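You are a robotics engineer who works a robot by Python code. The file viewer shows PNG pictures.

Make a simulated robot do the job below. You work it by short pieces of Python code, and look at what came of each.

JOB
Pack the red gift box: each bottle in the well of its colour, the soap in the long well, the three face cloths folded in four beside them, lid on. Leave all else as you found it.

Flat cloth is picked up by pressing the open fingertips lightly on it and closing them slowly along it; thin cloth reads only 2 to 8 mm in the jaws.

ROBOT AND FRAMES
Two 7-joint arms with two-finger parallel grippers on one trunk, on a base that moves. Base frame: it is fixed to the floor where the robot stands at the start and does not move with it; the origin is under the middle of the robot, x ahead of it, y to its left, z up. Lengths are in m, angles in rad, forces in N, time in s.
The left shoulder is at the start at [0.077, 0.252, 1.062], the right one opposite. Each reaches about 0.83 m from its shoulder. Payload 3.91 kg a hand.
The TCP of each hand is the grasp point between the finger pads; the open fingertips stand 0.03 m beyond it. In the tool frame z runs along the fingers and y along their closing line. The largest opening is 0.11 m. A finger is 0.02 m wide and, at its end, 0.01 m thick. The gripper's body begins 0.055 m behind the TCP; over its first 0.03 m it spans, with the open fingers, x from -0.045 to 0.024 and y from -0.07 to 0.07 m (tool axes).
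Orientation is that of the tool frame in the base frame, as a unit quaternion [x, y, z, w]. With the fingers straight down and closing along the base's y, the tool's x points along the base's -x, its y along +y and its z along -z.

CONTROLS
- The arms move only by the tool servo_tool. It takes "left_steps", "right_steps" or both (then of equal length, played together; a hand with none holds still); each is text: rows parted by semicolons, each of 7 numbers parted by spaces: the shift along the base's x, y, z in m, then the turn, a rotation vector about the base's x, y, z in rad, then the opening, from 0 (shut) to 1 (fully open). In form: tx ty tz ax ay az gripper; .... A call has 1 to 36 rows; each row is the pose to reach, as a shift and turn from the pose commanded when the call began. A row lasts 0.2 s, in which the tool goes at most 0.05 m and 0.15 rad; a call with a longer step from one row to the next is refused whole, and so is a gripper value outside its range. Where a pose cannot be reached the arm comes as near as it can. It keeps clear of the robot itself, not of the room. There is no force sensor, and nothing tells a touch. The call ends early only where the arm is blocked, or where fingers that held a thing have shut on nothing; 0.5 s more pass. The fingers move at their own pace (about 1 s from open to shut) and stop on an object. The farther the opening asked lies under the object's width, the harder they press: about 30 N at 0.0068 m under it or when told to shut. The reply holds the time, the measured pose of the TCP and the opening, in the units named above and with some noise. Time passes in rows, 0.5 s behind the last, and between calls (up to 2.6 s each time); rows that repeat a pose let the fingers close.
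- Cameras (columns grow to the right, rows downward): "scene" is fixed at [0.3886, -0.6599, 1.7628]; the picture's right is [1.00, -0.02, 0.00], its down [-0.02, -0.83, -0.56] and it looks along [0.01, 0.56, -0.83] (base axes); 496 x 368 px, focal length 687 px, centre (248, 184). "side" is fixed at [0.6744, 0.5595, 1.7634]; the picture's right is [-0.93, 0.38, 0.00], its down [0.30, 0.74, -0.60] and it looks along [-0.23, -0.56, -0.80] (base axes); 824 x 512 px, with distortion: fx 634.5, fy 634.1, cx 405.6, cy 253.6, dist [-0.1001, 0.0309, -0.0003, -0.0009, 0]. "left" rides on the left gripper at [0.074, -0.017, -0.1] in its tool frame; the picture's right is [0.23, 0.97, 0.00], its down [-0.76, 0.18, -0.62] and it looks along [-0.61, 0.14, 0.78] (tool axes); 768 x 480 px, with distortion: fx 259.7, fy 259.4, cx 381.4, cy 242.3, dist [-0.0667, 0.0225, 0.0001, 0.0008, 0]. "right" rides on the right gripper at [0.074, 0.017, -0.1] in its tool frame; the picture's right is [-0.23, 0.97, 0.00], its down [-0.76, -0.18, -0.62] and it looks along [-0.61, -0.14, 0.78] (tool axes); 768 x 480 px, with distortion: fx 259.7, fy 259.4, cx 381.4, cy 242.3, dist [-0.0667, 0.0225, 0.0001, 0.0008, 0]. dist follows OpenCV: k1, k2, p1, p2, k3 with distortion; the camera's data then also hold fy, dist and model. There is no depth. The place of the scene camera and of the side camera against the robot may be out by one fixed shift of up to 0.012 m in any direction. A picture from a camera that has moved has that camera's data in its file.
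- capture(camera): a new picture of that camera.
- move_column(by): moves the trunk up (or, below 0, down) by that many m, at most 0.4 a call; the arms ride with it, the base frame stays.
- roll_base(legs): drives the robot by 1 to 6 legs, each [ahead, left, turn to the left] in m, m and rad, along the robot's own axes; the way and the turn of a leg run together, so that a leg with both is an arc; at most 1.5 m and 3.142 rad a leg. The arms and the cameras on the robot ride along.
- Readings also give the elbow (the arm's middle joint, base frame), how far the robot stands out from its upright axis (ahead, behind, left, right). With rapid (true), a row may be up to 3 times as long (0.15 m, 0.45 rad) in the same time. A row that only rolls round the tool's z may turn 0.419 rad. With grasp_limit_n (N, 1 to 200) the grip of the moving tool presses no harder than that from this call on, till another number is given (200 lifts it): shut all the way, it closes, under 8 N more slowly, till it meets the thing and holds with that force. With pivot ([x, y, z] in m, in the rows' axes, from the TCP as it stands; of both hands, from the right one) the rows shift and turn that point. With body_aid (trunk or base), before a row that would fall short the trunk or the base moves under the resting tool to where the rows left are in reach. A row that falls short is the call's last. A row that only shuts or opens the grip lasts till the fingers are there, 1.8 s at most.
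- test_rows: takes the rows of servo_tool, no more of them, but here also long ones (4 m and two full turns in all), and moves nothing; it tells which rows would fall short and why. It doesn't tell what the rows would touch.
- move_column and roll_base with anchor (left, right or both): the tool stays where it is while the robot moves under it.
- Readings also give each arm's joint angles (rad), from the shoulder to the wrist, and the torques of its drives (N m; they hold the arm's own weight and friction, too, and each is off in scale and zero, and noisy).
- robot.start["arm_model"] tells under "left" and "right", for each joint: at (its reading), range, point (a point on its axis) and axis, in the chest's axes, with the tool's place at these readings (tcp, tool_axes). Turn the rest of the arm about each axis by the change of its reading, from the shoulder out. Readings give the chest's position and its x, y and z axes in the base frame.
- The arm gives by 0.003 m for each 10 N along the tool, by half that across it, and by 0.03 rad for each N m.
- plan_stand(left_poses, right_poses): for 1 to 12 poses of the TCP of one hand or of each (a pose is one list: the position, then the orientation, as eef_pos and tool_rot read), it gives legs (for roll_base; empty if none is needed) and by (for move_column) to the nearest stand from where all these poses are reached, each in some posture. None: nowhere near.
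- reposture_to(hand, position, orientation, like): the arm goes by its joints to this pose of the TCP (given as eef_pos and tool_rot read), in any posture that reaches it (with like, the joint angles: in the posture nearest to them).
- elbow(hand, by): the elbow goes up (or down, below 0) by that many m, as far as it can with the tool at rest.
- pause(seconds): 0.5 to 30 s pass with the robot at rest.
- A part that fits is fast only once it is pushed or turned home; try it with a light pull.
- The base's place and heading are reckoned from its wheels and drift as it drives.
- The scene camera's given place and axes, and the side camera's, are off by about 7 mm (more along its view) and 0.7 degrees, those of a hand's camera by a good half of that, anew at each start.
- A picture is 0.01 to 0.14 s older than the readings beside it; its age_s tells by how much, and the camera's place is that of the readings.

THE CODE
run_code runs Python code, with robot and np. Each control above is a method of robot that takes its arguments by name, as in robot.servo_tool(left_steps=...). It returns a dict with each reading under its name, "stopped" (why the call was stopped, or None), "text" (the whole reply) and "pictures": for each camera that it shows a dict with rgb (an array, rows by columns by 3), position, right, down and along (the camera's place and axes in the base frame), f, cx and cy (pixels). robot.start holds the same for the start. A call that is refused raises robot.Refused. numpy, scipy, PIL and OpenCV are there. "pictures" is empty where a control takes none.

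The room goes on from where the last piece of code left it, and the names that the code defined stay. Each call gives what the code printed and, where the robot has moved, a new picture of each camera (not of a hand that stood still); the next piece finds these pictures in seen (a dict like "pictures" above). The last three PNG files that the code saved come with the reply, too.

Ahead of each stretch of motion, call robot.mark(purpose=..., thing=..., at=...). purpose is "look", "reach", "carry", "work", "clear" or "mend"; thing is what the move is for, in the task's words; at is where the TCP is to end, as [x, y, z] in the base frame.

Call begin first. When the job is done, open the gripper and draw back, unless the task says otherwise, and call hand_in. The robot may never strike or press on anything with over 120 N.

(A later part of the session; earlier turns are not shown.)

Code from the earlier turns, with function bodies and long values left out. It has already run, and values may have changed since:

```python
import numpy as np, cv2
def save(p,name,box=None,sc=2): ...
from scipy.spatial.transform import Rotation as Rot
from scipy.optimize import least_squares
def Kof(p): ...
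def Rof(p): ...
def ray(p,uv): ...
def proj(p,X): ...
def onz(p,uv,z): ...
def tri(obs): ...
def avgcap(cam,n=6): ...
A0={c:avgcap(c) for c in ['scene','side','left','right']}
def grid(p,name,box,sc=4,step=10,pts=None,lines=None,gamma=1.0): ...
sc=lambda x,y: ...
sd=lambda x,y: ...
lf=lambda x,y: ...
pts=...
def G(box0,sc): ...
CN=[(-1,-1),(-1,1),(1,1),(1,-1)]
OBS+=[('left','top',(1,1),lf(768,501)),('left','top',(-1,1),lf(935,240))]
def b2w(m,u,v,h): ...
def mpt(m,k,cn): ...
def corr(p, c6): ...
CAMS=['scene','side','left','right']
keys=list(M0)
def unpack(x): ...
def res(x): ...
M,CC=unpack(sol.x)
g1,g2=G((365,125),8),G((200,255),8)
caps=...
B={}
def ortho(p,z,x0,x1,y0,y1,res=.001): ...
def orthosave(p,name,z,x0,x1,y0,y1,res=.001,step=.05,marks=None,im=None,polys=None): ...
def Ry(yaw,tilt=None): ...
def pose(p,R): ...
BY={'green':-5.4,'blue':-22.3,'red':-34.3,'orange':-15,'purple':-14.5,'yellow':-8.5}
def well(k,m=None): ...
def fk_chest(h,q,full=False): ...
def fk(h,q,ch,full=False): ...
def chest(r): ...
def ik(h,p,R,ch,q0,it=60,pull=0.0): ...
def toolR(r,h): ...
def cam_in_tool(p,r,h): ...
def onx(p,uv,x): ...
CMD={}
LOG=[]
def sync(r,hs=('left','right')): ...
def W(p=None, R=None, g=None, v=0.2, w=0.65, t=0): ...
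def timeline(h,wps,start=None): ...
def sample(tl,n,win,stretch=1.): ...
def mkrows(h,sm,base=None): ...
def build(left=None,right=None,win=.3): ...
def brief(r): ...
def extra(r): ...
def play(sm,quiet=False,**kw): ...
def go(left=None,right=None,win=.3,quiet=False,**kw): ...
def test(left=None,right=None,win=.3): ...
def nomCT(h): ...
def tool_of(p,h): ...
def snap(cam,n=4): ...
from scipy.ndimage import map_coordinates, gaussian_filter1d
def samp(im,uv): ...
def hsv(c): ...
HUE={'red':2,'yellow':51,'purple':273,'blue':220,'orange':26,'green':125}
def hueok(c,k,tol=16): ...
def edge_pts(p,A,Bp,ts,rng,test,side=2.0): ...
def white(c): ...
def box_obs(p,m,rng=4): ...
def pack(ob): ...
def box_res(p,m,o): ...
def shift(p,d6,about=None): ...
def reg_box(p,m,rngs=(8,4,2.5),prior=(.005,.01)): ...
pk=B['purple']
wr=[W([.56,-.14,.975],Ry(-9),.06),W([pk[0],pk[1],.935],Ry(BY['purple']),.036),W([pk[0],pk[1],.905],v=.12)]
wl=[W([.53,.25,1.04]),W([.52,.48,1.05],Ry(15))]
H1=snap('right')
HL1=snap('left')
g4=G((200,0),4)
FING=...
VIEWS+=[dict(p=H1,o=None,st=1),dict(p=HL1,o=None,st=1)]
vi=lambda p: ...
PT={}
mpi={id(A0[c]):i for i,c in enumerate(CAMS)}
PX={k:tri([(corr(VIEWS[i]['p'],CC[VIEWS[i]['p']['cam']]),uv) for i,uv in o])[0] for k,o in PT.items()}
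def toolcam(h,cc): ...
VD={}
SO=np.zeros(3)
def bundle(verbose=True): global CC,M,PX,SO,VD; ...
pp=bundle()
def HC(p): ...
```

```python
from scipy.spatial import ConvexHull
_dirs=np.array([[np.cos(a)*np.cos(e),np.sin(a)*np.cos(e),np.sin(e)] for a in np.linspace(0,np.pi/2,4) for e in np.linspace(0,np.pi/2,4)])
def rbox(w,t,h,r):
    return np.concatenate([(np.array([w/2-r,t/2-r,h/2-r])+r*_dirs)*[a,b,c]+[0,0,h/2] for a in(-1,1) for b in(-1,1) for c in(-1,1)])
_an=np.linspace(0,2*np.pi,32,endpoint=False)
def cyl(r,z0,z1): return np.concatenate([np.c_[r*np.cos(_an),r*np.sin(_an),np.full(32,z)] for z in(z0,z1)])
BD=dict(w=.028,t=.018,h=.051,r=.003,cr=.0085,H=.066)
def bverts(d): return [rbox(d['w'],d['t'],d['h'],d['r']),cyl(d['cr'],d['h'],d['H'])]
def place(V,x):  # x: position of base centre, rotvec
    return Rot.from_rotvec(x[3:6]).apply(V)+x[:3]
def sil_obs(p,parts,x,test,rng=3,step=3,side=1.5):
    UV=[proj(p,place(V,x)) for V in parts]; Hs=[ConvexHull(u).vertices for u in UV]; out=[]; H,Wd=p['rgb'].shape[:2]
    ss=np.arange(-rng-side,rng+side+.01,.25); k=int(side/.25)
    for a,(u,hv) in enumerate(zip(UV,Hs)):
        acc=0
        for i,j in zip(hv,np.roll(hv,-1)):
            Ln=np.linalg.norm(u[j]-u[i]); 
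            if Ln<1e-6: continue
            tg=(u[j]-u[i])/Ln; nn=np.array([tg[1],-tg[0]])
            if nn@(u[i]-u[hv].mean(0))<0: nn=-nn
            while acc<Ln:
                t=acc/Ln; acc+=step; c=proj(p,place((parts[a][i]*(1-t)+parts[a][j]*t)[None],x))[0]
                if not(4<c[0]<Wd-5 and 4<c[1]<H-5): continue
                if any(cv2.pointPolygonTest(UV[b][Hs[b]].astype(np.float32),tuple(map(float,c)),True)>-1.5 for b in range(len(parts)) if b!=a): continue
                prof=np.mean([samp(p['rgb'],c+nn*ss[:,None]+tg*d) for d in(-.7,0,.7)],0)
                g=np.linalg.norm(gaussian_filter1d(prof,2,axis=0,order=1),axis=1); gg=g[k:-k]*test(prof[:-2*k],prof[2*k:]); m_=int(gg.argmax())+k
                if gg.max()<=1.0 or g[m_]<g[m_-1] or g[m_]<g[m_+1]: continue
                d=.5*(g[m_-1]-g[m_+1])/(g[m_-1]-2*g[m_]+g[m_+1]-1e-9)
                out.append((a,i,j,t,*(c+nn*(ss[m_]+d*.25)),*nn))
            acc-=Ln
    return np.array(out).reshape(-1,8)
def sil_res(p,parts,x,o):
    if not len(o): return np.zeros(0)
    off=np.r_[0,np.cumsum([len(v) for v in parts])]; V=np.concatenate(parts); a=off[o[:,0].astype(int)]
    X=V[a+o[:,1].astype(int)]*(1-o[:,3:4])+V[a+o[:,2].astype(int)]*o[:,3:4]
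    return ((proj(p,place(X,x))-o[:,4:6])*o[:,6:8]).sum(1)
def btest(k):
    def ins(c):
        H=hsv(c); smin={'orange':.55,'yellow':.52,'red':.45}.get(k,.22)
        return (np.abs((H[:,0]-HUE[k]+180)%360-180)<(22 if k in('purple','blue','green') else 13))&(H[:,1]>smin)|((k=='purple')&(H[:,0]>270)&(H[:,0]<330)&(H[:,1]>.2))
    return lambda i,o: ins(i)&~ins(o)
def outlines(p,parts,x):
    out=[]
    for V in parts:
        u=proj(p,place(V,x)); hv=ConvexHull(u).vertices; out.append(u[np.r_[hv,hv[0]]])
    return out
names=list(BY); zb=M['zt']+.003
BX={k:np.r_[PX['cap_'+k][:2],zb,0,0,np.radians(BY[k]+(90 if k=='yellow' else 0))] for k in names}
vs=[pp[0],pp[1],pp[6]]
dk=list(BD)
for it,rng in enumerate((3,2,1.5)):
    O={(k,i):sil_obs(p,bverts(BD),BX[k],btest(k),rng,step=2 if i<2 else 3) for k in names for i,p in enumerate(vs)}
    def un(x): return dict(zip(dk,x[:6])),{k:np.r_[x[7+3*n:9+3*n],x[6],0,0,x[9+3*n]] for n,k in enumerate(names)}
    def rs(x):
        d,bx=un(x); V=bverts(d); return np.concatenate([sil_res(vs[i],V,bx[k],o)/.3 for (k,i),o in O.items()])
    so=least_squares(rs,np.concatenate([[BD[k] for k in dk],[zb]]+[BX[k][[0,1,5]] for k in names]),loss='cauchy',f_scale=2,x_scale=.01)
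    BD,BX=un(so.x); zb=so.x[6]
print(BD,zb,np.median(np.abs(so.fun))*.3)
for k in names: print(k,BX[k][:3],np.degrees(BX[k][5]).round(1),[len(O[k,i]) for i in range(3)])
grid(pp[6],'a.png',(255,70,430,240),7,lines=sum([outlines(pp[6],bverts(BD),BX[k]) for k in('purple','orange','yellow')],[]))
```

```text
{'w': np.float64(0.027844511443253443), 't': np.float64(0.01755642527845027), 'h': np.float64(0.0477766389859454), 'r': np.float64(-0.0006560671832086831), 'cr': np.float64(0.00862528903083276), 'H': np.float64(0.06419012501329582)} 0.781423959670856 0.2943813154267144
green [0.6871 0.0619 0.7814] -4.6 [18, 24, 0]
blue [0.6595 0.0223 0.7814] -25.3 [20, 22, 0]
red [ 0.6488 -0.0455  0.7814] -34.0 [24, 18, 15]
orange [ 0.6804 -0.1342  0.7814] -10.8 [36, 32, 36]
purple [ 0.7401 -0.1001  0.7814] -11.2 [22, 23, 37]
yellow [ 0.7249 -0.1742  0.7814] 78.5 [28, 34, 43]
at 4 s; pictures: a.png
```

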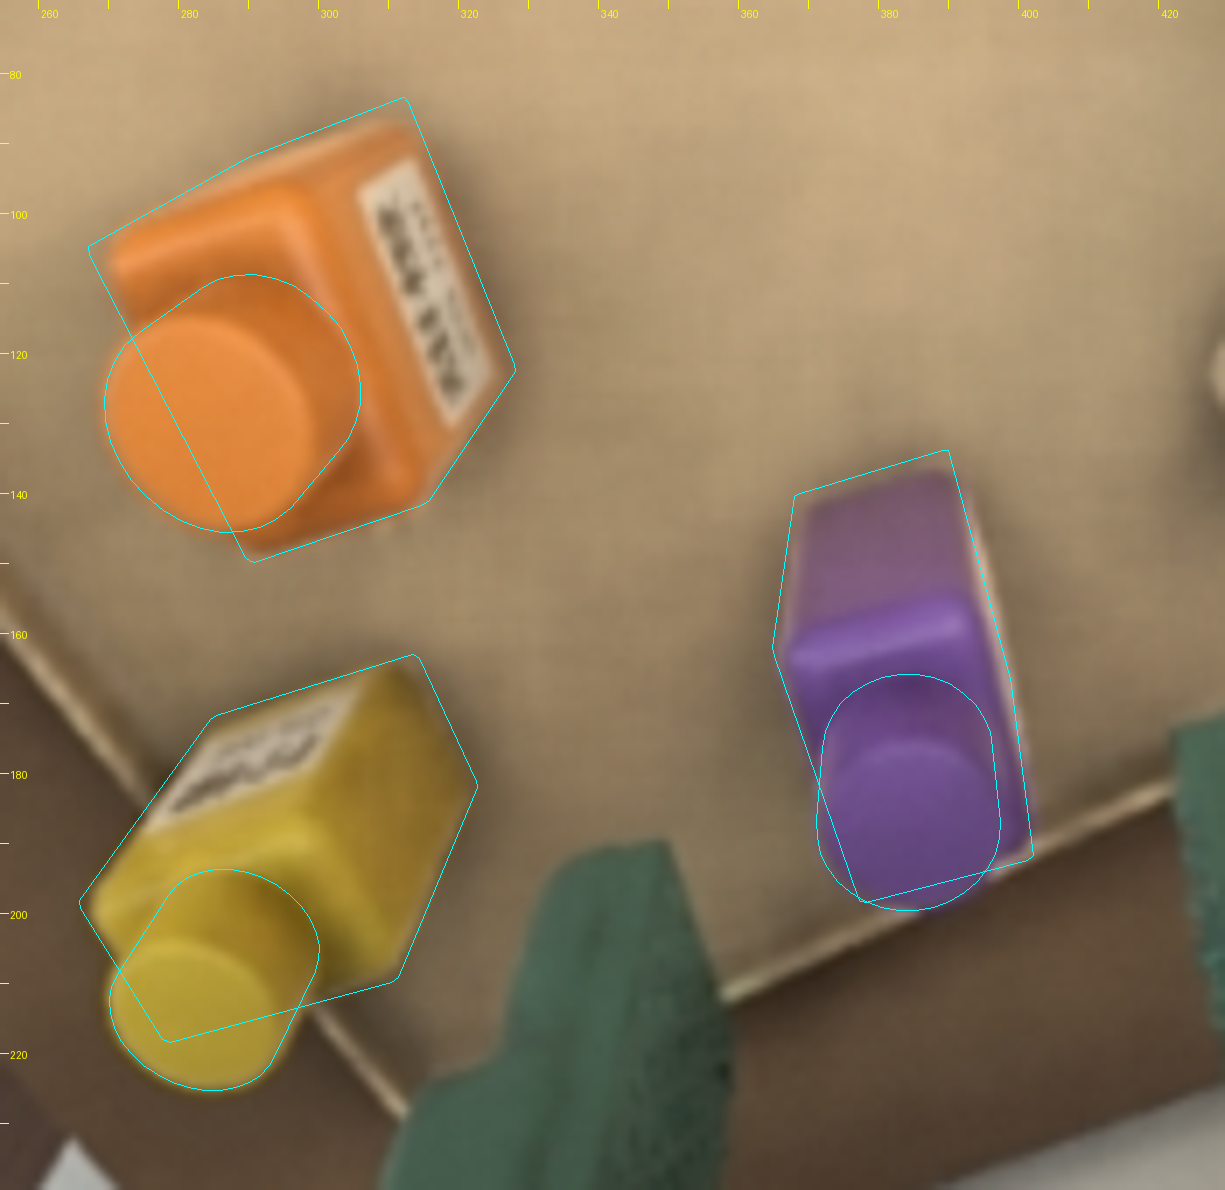

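```python
BD['r']=.0025; dk=['w','t','h','cr','H']
for it,rng in enumerate((2,1.5,1.5)):
    O={(k,i):sil_obs(p,bverts(BD),BX[k],btest(k),rng,step=2 if i<2 else 3) for k in names for i,p in enumerate(vs)}
    def un(x): return dict(zip(dk,x[:5]),r=.0025),{k:np.r_[x[6+3*n:8+3*n],x[5],0,0,x[8+3*n]] for n,k in enumerate(names)}
    def rs(x):
        d,bx=un(x); V=bverts(d); return np.concatenate([sil_res(vs[i],V,bx[k],o)/.3 for (k,i),o in O.items()])
    so=least_squares(rs,np.concatenate([[BD[k] for k in dk],[zb]]+[BX[k][[0,1,5]] for k in names]),loss='cauchy',f_scale=2,x_scale=.01)
    BD,BX=un(so.x); zb=so.x[5]
print(BD,zb,np.median(np.abs(so.fun))*.3)
for k in names: print(k,BX[k][:3],np.degrees(BX[k][5]).round(1))
def fit_stand(p,k,x0,parts=None,test=None,rngs=(8,4,2,1.5),ysig=.03):
    # upright thing on known height, as this camera sees it: x, y, yaw
    parts=parts or bverts(BD); test=test or btest(k); x=x0.copy()
    for rng in rngs:
        o=sil_obs(p,parts,x,test,rng)
        f=lambda y:np.r_[y[:2],x0[2:5],y[2]]
        so=least_squares(lambda y:np.r_[sil_res(p,parts,f(y),o)/.3,(y[2]-x0[5])/ysig,(y[:2]-x0[:2])/.01],x[[0,1,5]],loss='cauchy',f_scale=max(2,rng*1.5),x_scale=.01); x=f(so.x)
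    return x,len(o),np.median(np.abs(sil_res(p,parts,x,o)))
x0=BX['purple'].copy(); x0[2]-=.001
x,n,e=fit_stand(HC(H1),'purple',x0); print(x,n,e)
if np.linalg.norm(x[:2]-[.7405,-.1026])<.002:
    yw=np.degrees(x[5]); ZG=.845
    r=go(right=[W([x[0],x[1],.89],Ry(yw),.034,v=.08),W([x[0],x[1],ZG],v=.08)],quiet=True)
    r=go(right=[W(g=0,t=.01)],win=.0,grasp_limit_n=12)
    H2=snap('right'); grid(H2,'a.png',(300,100,480,300),6)
```

```text
{'w': np.float64(0.02887949090424781), 't': np.float64(0.01942572754663891), 'h': np.float64(0.04955831582929244), 'cr': np.float64(0.008657231651590415), 'H': np.float64(0.06479121335381305), 'r': 0.0025} 0.7808694240041992 0.31338996137357694
green [0.6871 0.0618 0.7809] -3.4
blue [0.6595 0.0222 0.7809] -23.5
red [ 0.6485 -0.0455  0.7809] -35.7
orange [ 0.6805 -0.1341  0.7809] -11.0
purple [ 0.7401 -0.1001  0.7809] -13.5
yellow [ 0.7248 -0.1741  0.7809] 79.3
[ 0.7411 -0.1029  0.7799  0.      0.     -0.2301] 33 0.6719162826096255
t=7.1 stopped=None
 left p=[0.52   0.4797 1.051 ] yaw=14.8 z=[ 0.004  0.001 -1.   ] gap=0.1100 q=[ 2.51  1.34 -1.47  1.72 -1.4   2.01 -2.45] err=[ 0.  -0.3  1. ]
 right p=[ 0.7408 -0.103   0.8447] yaw=-13.1 z=[ 0.     0.002 -1.   ] gap=0.0204 q=[ 2.06  0.18 -1.51  0.9   1.48 -1.56  0.94] err=[-0.3 -0.1 -0.3]
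 chest [0.1407, 0.0003, 1.0727] base [0.0821, 0.0002, 0.002] []
at 7 s; pictures: scene, right, side, a.png
```

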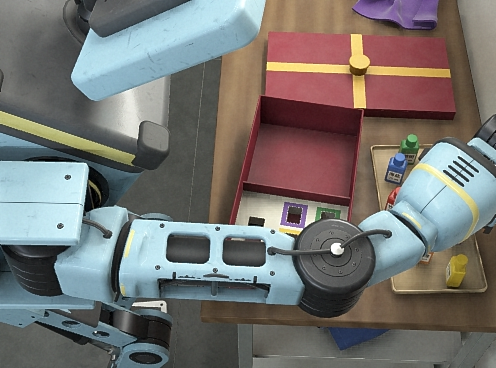

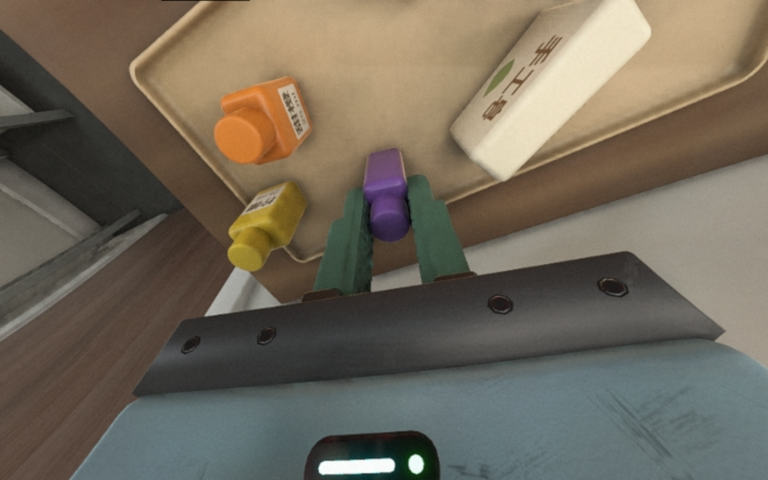

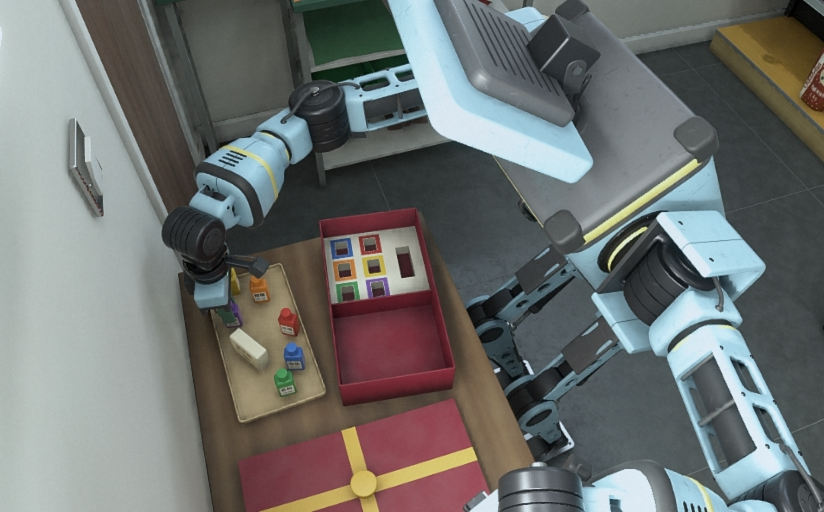

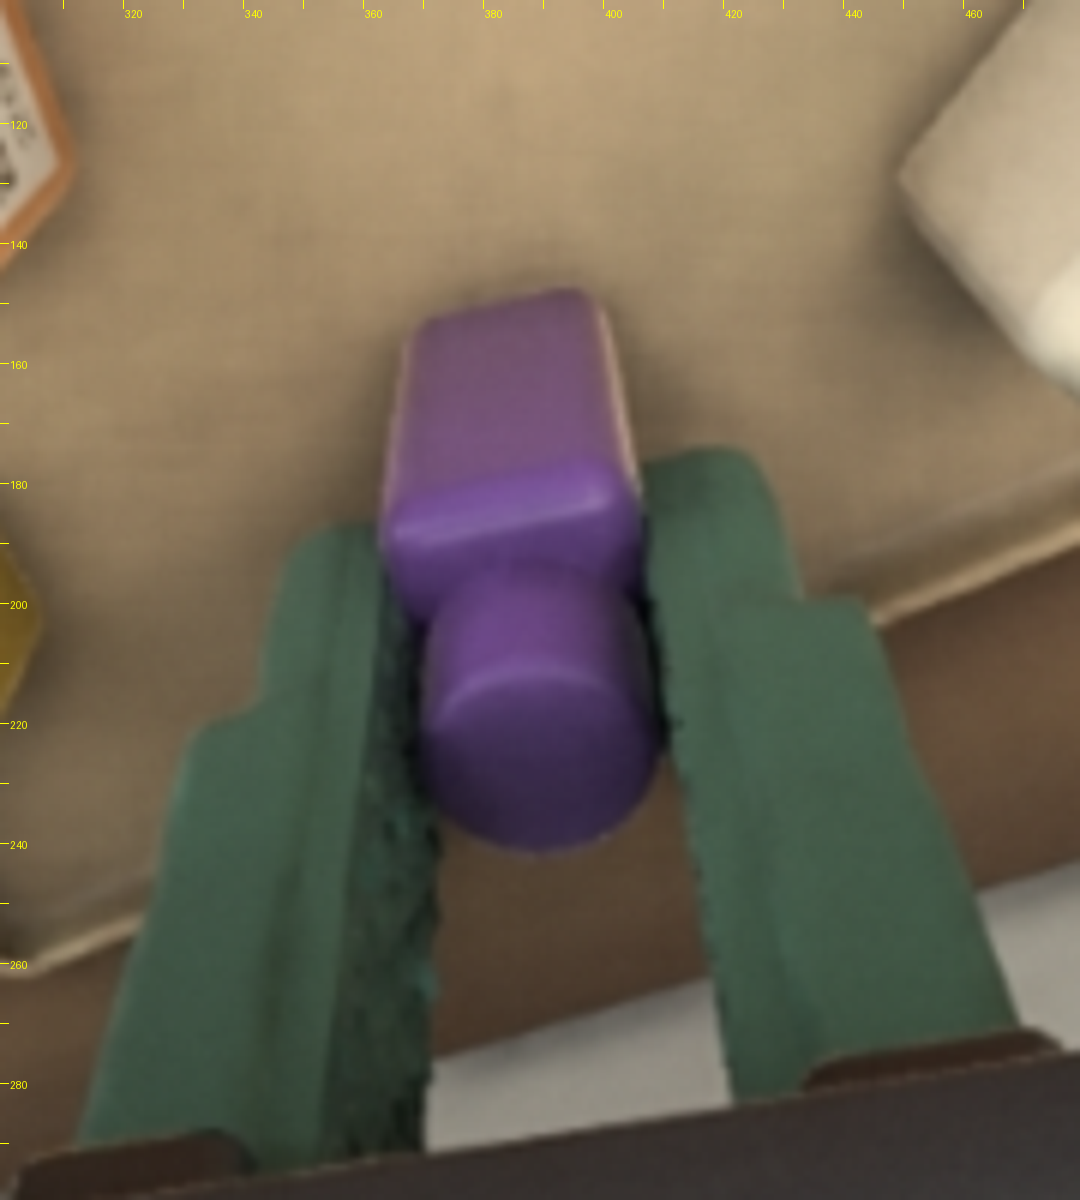

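```python
wy=np.degrees(M['yaw'])
def yawof(R): y=R.apply([0,1,0]); return np.degrees(np.arctan2(-y[0],y[1]))
def carry_wps(tgt,yaw,zh,ztop=.94):
    p0,R0,_=CMD['right']; y0=yawof(R0); d=np.r_[tgt[:2]-p0[:2],0]
    at=lambda f,z:np.r_[(p0+d*f)[:2],z]
    return [W(at(0,p0[2]+.035),v=.15),W(at(.0,ztop-.02),Ry(y0+.15*(yaw-y0)),v=.2),W(at(.2,ztop),Ry(y0+.35*(yaw-y0))),W(at(1,ztop),Ry(y0+.92*(yaw-y0))),W(at(1,ztop-.03),Ry(yaw),v=.15),W(at(1,zh),v=.12)]
wp=well('purple'); print(wp)
wr=carry_wps(wp,wy+90,.885)
test(right=wr)
```

```text
[ 0.4782 -0.0601  0.803 ]
16 rows: every row is in reach
at 7 s; pictures: scene, side
```

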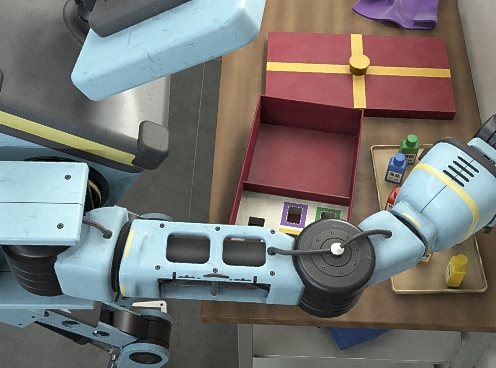

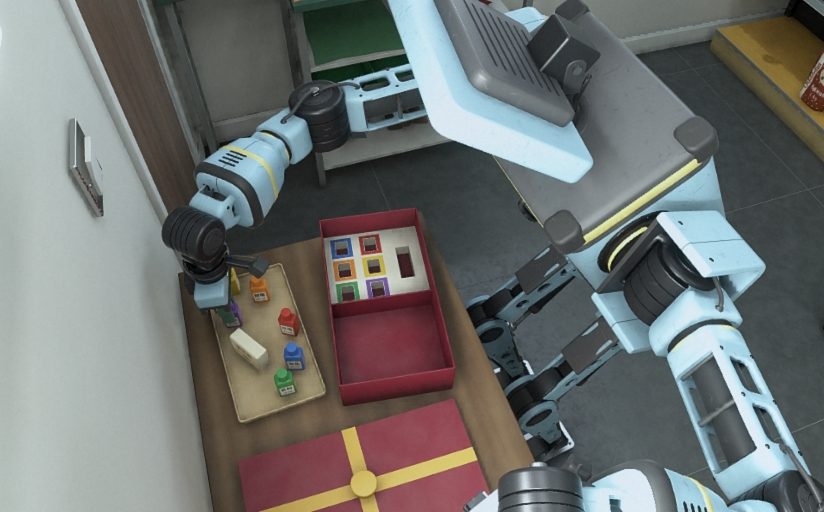

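```python
robot.mark(purpose='carry',thing='purple bottle',at=[float(wp[0]),float(wp[1]),.847])
r=go(right=wr)
H3=snap('right'); D3=snap('side')
q,o,d=reg_box(HC(H3),M); print(len(o['t']),o['rms'],d)
grid(q,'a.png',(200,0,600,300),4,step=20,pts=o['uv'])
grid(D3,'b.png',(310,180,450,320),7)
```

```text
t=10.8 stopped=None
 left p=[0.52   0.4799 1.0505] yaw=14.8 z=[ 0.004  0.001 -1.   ] gap=0.1100 q=[ 2.51  1.34 -1.48  1.73 -1.4   2.01 -2.45] err=[ 0.  -0.1  0.5]
 right p=[ 0.4773 -0.0602  0.8853] yaw=77.7 z=[ 0.003 -0.    -1.   ] gap=0.0203 q=[ 2.08  0.44 -1.48  2.09  1.56 -1.65  0.29] err=[-0.9 -0.1  0.3]
 chest [0.1402, 0.0001, 1.0745] base [0.0821, 0.0002, 0.002] []
120 0.11114111736254659 [ 0.0033 -0.0014  0.003  -0.0017  0.0136 -0.0046]
at 11 s; pictures: scene, right, side, a.png, b.png
```

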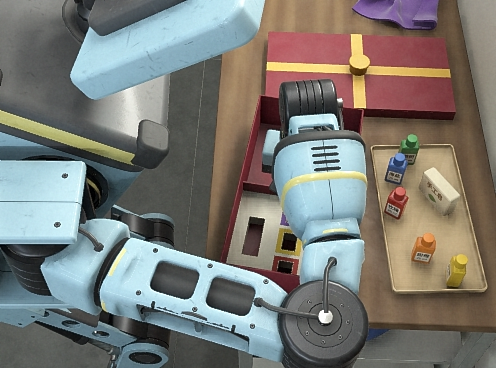

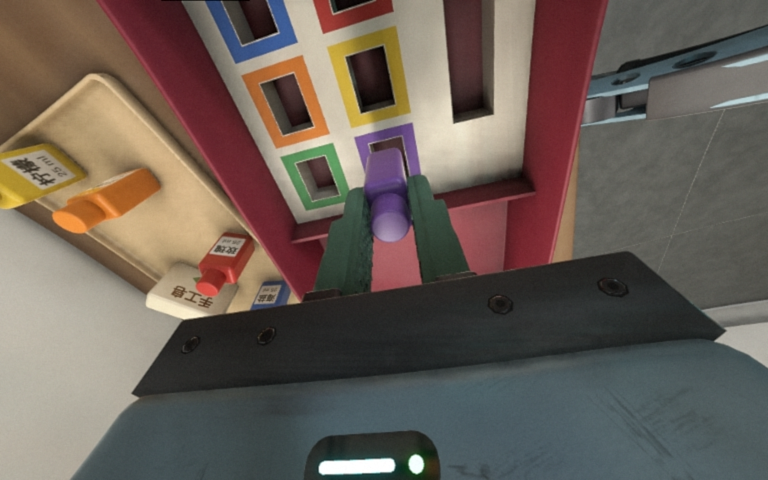

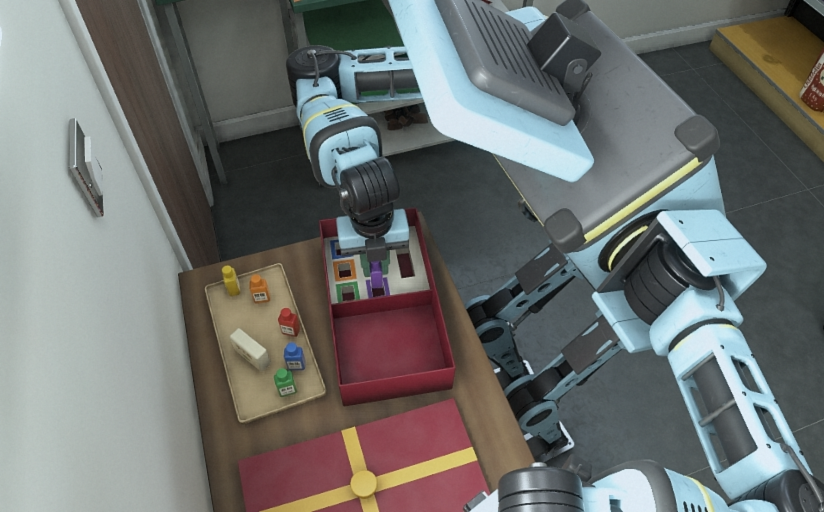

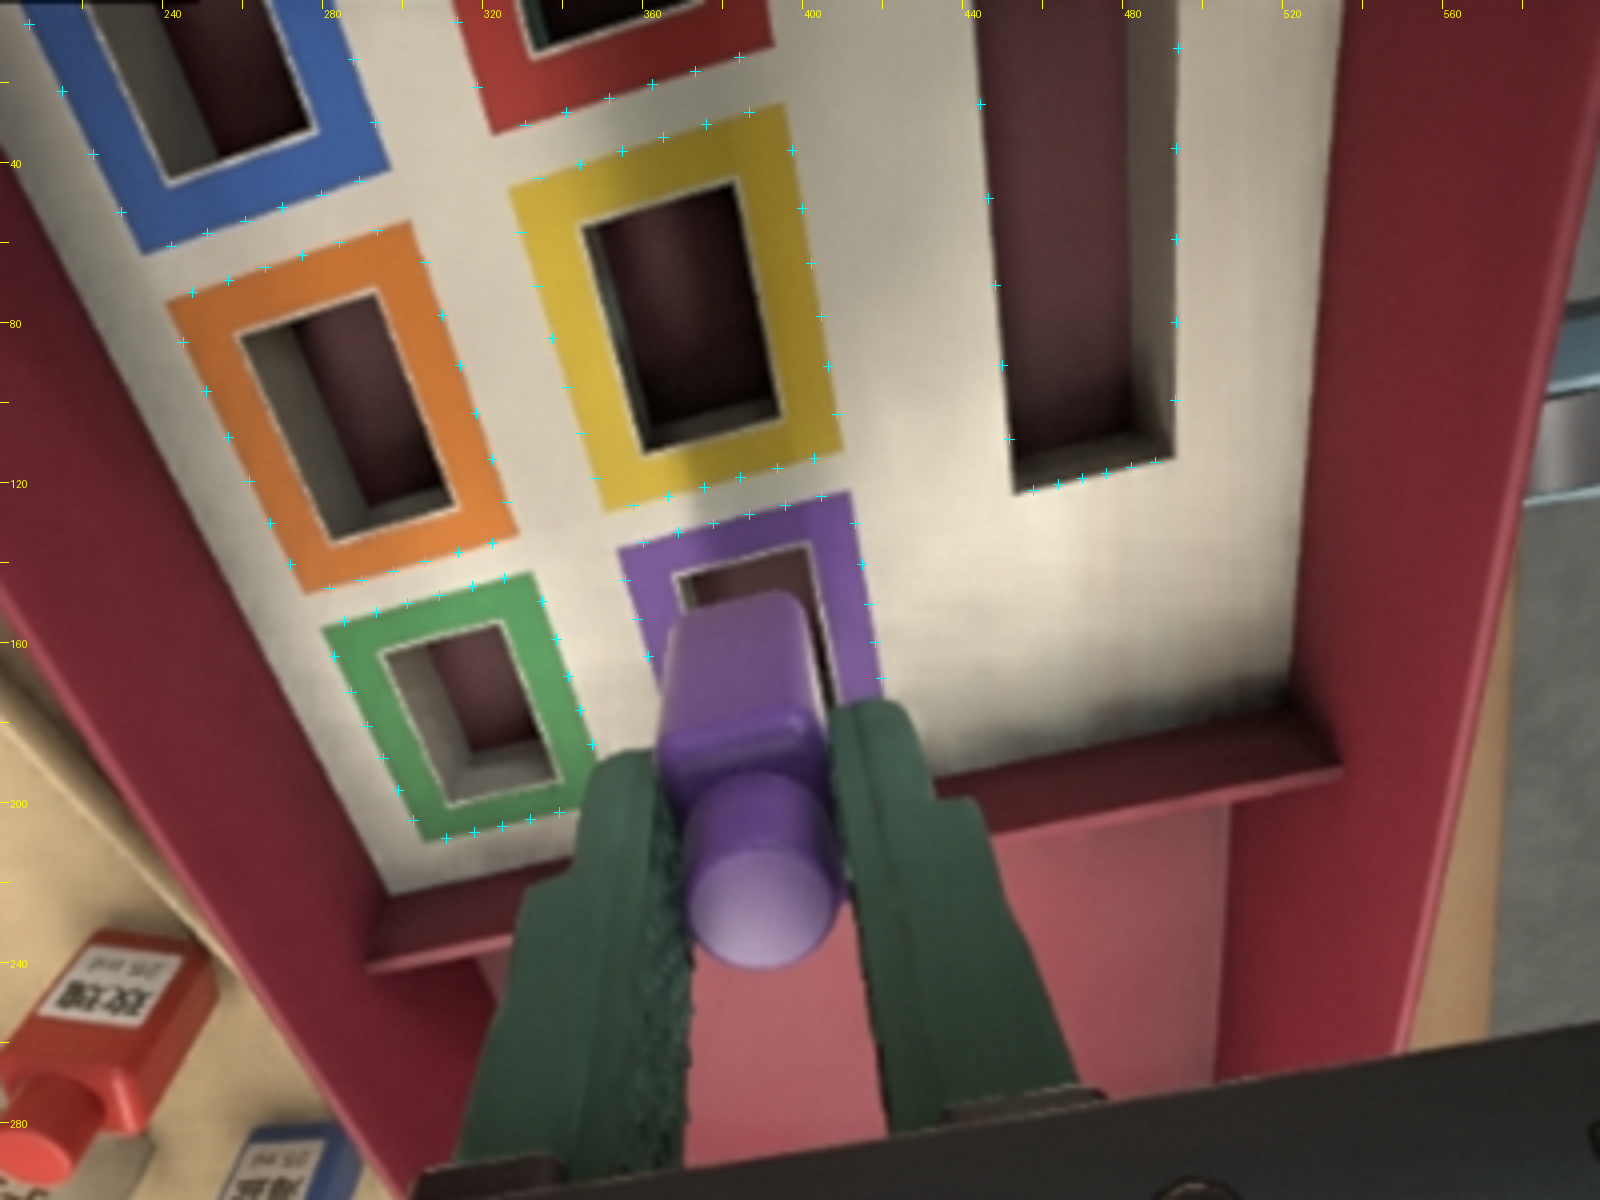

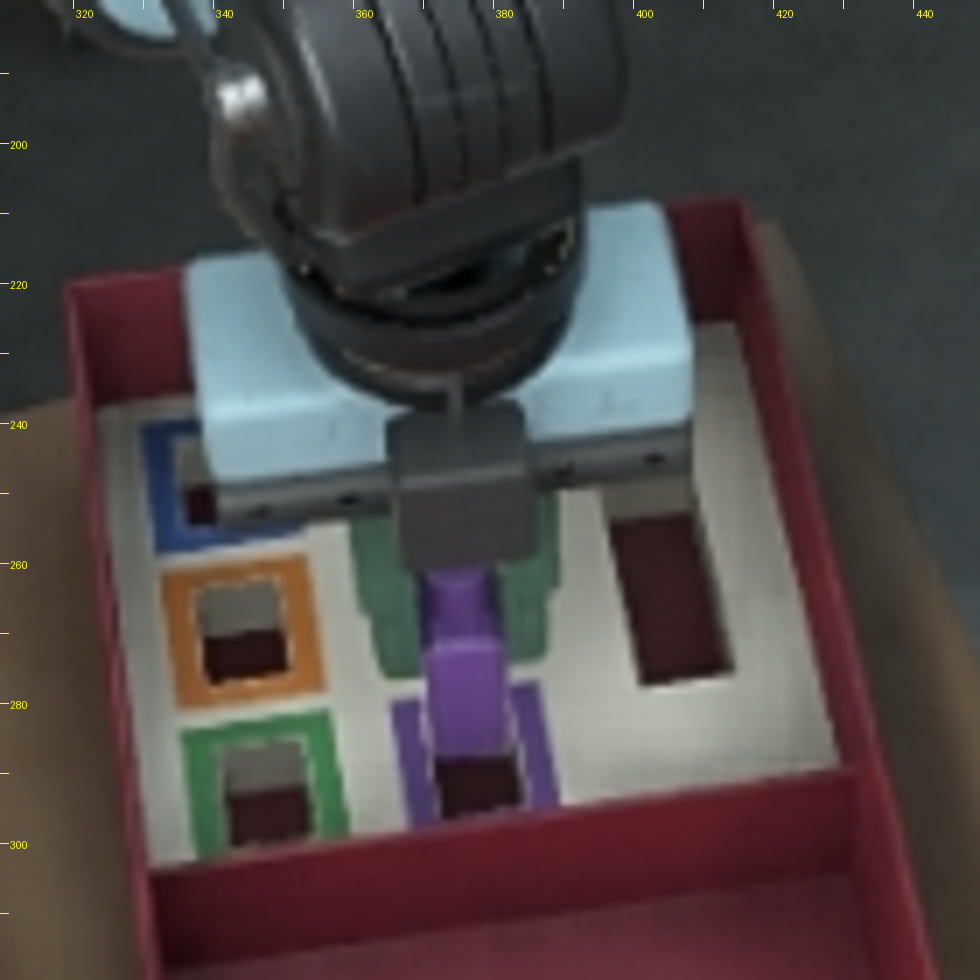

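```python
VIEWS+=[dict(p=H2,o=None,st=1),dict(p=H3,o=o,st=1)]
PT['cap_orange']+=[(8,(239,138.5)),(9,(69.5,220))]; PT['cap_yellow']+=[(8,(245,256))]; PT['cap_red']+=[(9,g4(33,1157))]
pp=bundle()
q3=pp[9]
BD.update(t=.020,w=.029)
def held_test(k):
    def ins(c):
        H=hsv(c); smin={'orange':.45,'yellow':.42,'red':.35}.get(k,.15)
        return (np.abs((H[:,0]-HUE[k]+180)%360-180)<(25 if k in('purple','blue','green') else 15))&(H[:,1]>smin)
    return lambda i,o: ins(i)&(np.linalg.norm(i-o,axis=1)>20)
def fit_held(views,k,x0,parts,test,rngs=(5,3,2),sig=(.004,.004,.002,.03,.03,.03)):
    x=x0.copy()
    for rng in rngs:
        O=[sil_obs(p,parts,x,test,rng,step=2) for p in views]
        so=least_squares(lambda y:np.concatenate([sil_res(p,parts,y,o)/.4 for p,o in zip(views,O)]+[(y-x0)/np.array(sig)]),x,loss='cauchy',f_scale=max(2,rng),x_scale=.01); x=so.x
    return x,O
def w2b(X,m=None):
    m=m or M; c,s_=np.cos(m['yaw']),np.sin(m['yaw']); d=np.array(X[:3])-[m['bx'],m['by'],m['zt']]; return np.array([c*d[0]+s_*d[1],-s_*d[0]+c*d[1],d[2]])
x0=np.r_[H3['tcp']+VD[9][:3]-[0,0,.065],0,0,np.radians(wy+90)]
xh,O=fit_held([q3,pp[1]|{'rgb':D3['rgb']}],'purple',x0,bverts(BD),held_test('purple'))
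print(x0,xh,'off well (u,v,h)',w2b(xh)-w2b(well('purple')),Rot.from_rotvec(xh[3:]).apply([0,0,1]),[len(o) for o in O])
wl_=[proj(q3,np.array([mpt(M,'i_purple',c) for c in CN+CN[:1]]))]
grid(q3,'a.png',(340,115,440,250),10,lines=outlines(q3,bverts(BD),xh)+wl_,pts=O[0][:,4:6])
grid(D3,'b.png',(350,245,400,305),18,lines=outlines(pp[1],bverts(BD),xh),pts=O[1][:,4:6])
```

```text
{'bx': 0.4821, 'by': -0.0255, 'yaw': -0.215, 'zt': 0.7765, 'W': 0.1848, 'Ln': 0.3431, 'H': 0.0768, 'hi': 0.0258, 'hb': 0.0035, 'u0': 0.003, 'du': 0.0552, 'v0': -0.1384, 'dv': 0.052, 'oa': 0.02, 'ob': 0.023, 'ia': 0.0112, 'ib': 0.0159, 'su': -0.0561, 'sv': -0.0864, 'sa': 0.013, 'sb': 0.036}
{'scene': array([ 0.0008, -0.0015, -0.0078,  0.0045, -0.0014,  0.0081]), 'side': array([ 0.002 ,  0.0023,  0.0011,  0.0002, -0.0035,  0.0003]), 'left': array([ 0.0005, -0.    ,  0.0029, -0.0013,  0.0087,  0.0098]), 'right': array([-0.0032,  0.003 ,  0.0086,  0.0033, -0.0065,  0.0007])} [-0.0002 -0.0002 -0.001 ]
2 left [-0.0004  0.001  -0.0012  0.0034  0.0012 -0.0022]
3 right [ 0.0002 -0.0012  0.0002 -0.0039  0.0003 -0.0007]
4 left [-0.0002  0.0006 -0.0014  0.0022 -0.0016 -0.003 ]
5 right [ 0.0006 -0.0021  0.0003 -0.0031 -0.0008 -0.001 ]
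6 right [-0.0013  0.0021  0.0007  0.0014  0.0017  0.0004]
7 left [-0.0002  0.0001 -0.0008  0.002   0.002  -0.0002]
8 right [-0.      0.0007  0.0005  0.0001  0.0005  0.002 ]
9 right [ 0.0013 -0.0012  0.0016 -0.0004  0.0064 -0.0044]
cap_green [0.6863 0.062  0.8455] [[0.0, 0.0], [0.0, -0.0]]
cap_blue [0.6589 0.0226 0.8458] [[-0.0, -0.0], [-0.0, 0.0]]
cap_red [ 0.6489 -0.0456  0.8452] [[-0.4, -0.3], [-0.0, 0.4], [-0.3, -0.1]]
cap_orange [ 0.6794 -0.1347  0.8451] [[-0.0, 0.4], [-0.1, 0.1], [-0.1, 0.2], [-0.1, -0.0], [0.1, 0.2]]
cap_purple [ 0.7391 -0.1002  0.8457] [[-0.0, 0.2], [0.0, -0.3], [0.2, -0.0]]
cap_yellow [ 0.7232 -0.1739  0.8459] [[0.3, -0.0], [0.2, -0.3], [-0.1, -0.2], [0.1, 0.0]]
soap0 [0.6991 0.0016 0.8271] [[0.0, 0.2], [0.0, -0.1], [0.1, 0.0]]
soap1 [0.7177 0.0121 0.827 ] [[0.2, 0.5], [0.3, -0.1], [0.2, 0.0]]
soap2 [ 0.7515 -0.0471  0.8272] [[0.4, -0.1], [-0.2, -0.1], [-0.1, -0.3]]
soap3 [ 0.7321 -0.0582  0.8284] [[0.4, 0.2], [-0.1, -0.2], [0.1, -0.2]]
lid_near_left [0.4555 0.3842 0.7974] [[-0.5, -0.5], [0.3, -0.5], [-0.4, 0.3], [-0.2, 0.1]]
lid_near_right [0.4397 0.1868 0.7992] [[-0.4, 0.2], [0.0, 0.3], [0.0, -0.4]]
lid_far_right [0.7908 0.158  0.7987] [[-0.2, 0.1], [0.4, 0.2], [-0.7, 1.2], [0.2, -0.3]]
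knob [0.6241 0.2703 0.8231] [[0.2, -0.0], [0.1, -0.1], [0.1, -0.0]]
[[0.3, -0.4], [0.6, 0.4], [-0.6, -0.8], [-1.0, 1.1], [1.5, -1.3], [1.7, 4.0], [-1.6, -0.8]]
[[-0.0, 0.3], [-1.1, 2.6], [1.0, -2.1], [-0.3, 0.0]]
[ 0.4785 -0.0616  0.822   0.      0.      1.3561] [ 0.4787 -0.0618  0.82   -0.0046 -0.0027  1.3167] off well (u,v,h) [ 0.0015 -0.0018  0.0177] [-0.0046  0.0018  1.    ] [85, 23]
at 11 s; pictures: a.png, b.png
```

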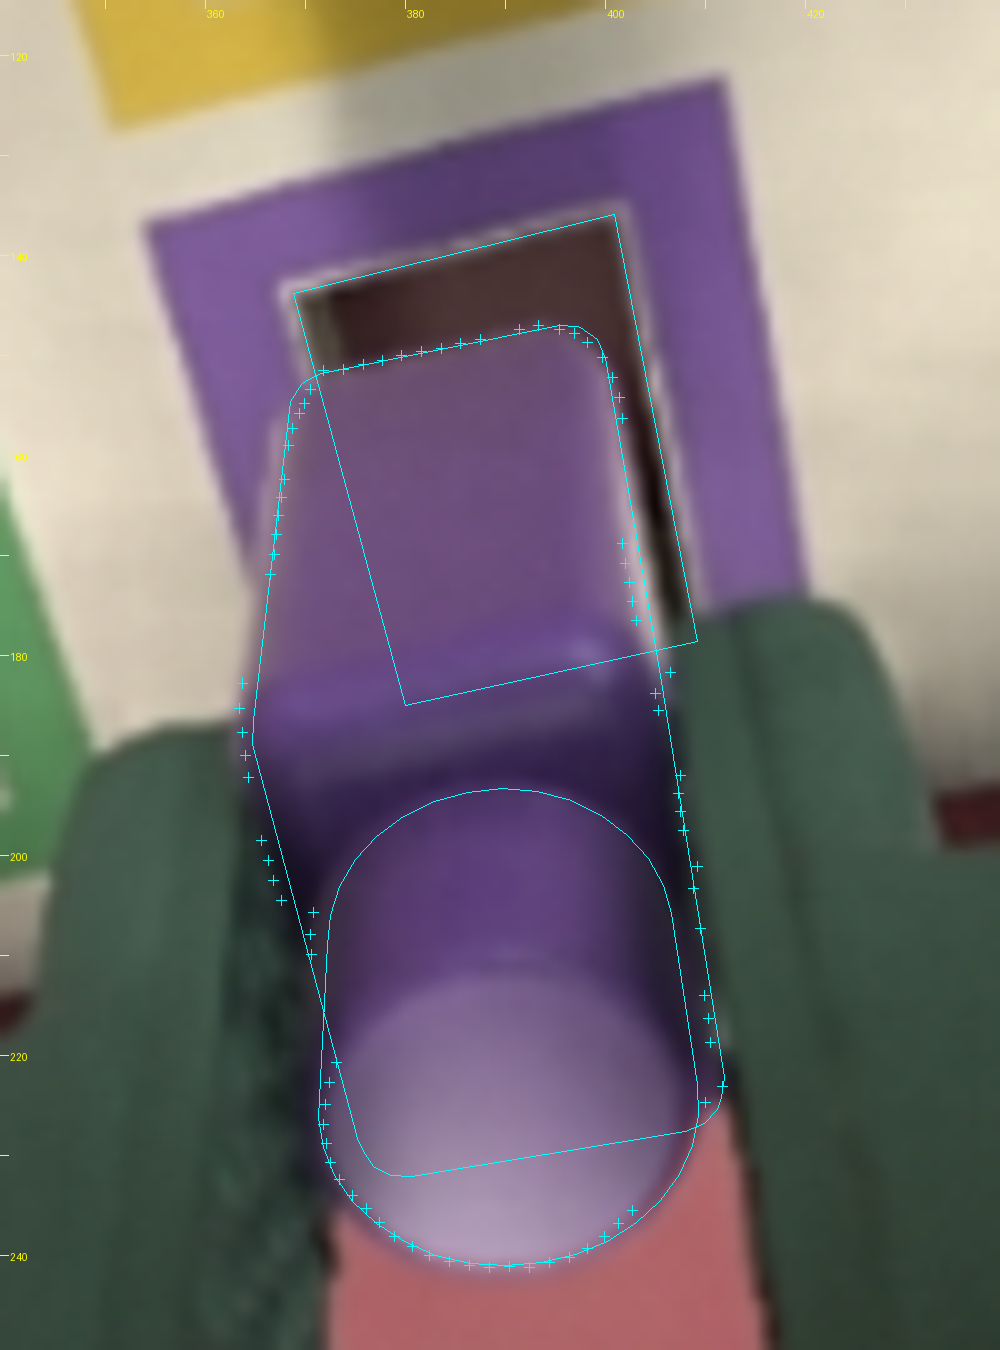

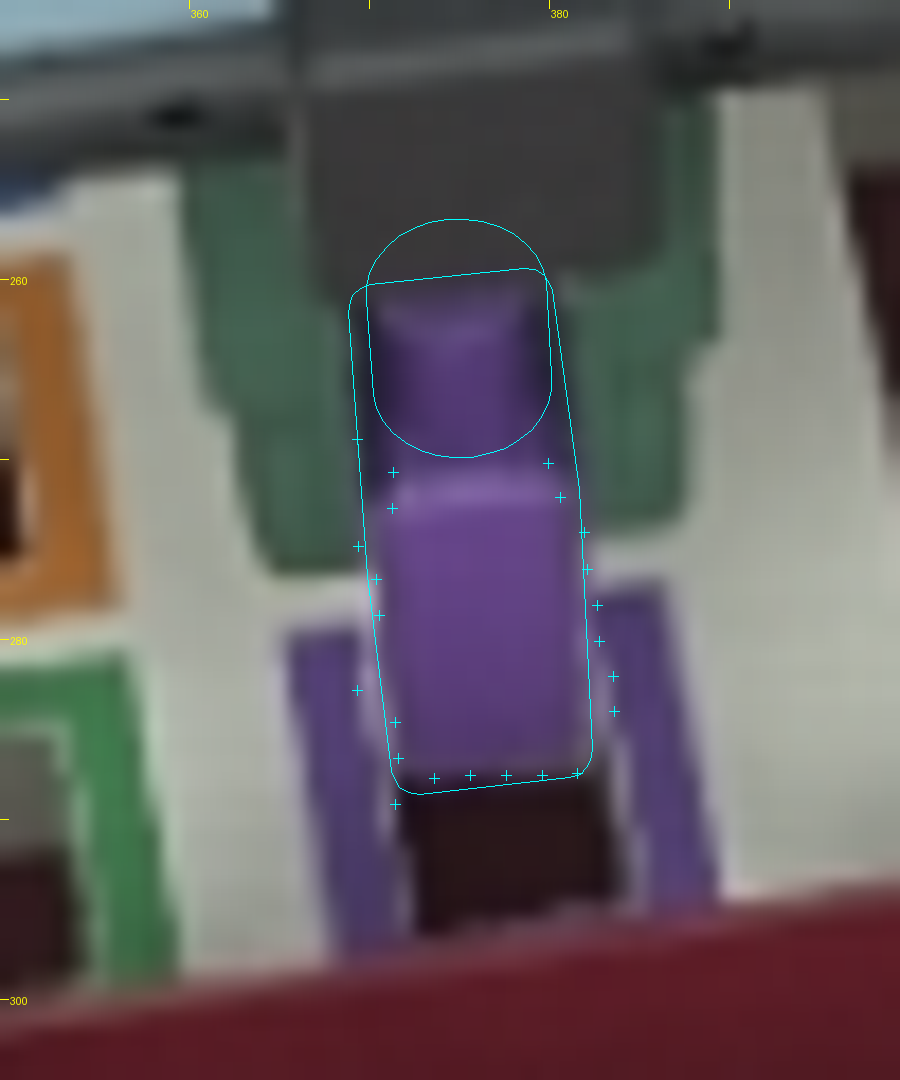

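```python
print(H3['tcp']-CMD['right'][0], yawof(H3['R']))
dxy=(well('purple')-xh[:3])[:2]; p0=CMD['right'][0].copy(); R1=Ry(yawof(CMD['right'][1])+1.5)
r=go(right=[W(np.r_[p0[:2]+dxy,p0[2]-.009],R1,v=.03),W(np.r_[p0[:2]+dxy,p0[2]-.0395],v=.04)])
H4=snap('right'); D4=snap('side')
q,o,d=reg_box(HC(H4),M); print(len(o['t']),o['rms'],d)
grid(H4,'a.png',(300,100,480,300),6)
grid(D4,'b.png',(340,245,410,315),14)
print(r['right_joint torques'],LOG[-2]['right_joint torques'])
```

```text
[-0.0009 -0.0003  0.0004] 77.53947241493485
t=12.7 stopped=None
 left p=[0.52   0.4799 1.0506] yaw=14.8 z=[ 0.004  0.001 -1.   ] gap=0.1100 q=[ 2.51  1.34 -1.48  1.73 -1.4   2.01 -2.45] err=[ 0.  -0.1  0.6]
 right p=[ 0.4764 -0.0577  0.8459] yaw=79.1 z=[ 0.003 -0.    -1.   ] gap=0.0203 q=[ 2.02  0.44 -1.54  2.09  1.47 -1.61  0.26] err=[-0.7  0.4  0.4]
 chest [0.1402, 0.0001, 1.0745] base [0.0821, 0.0002, 0.002] []
111 0.18019145598783565 [ 0.0027 -0.0011  0.0016  0.0005  0.0097 -0.0065]
[12.44, 0.02, 11.14, 0.88, 0.11, 0.32, -0.13] [12.41, -0.36, 11.03, -0.04, 0.13, 0.35, -0.02]
at 13 s; pictures: scene, right, side, a.png, b.png
```

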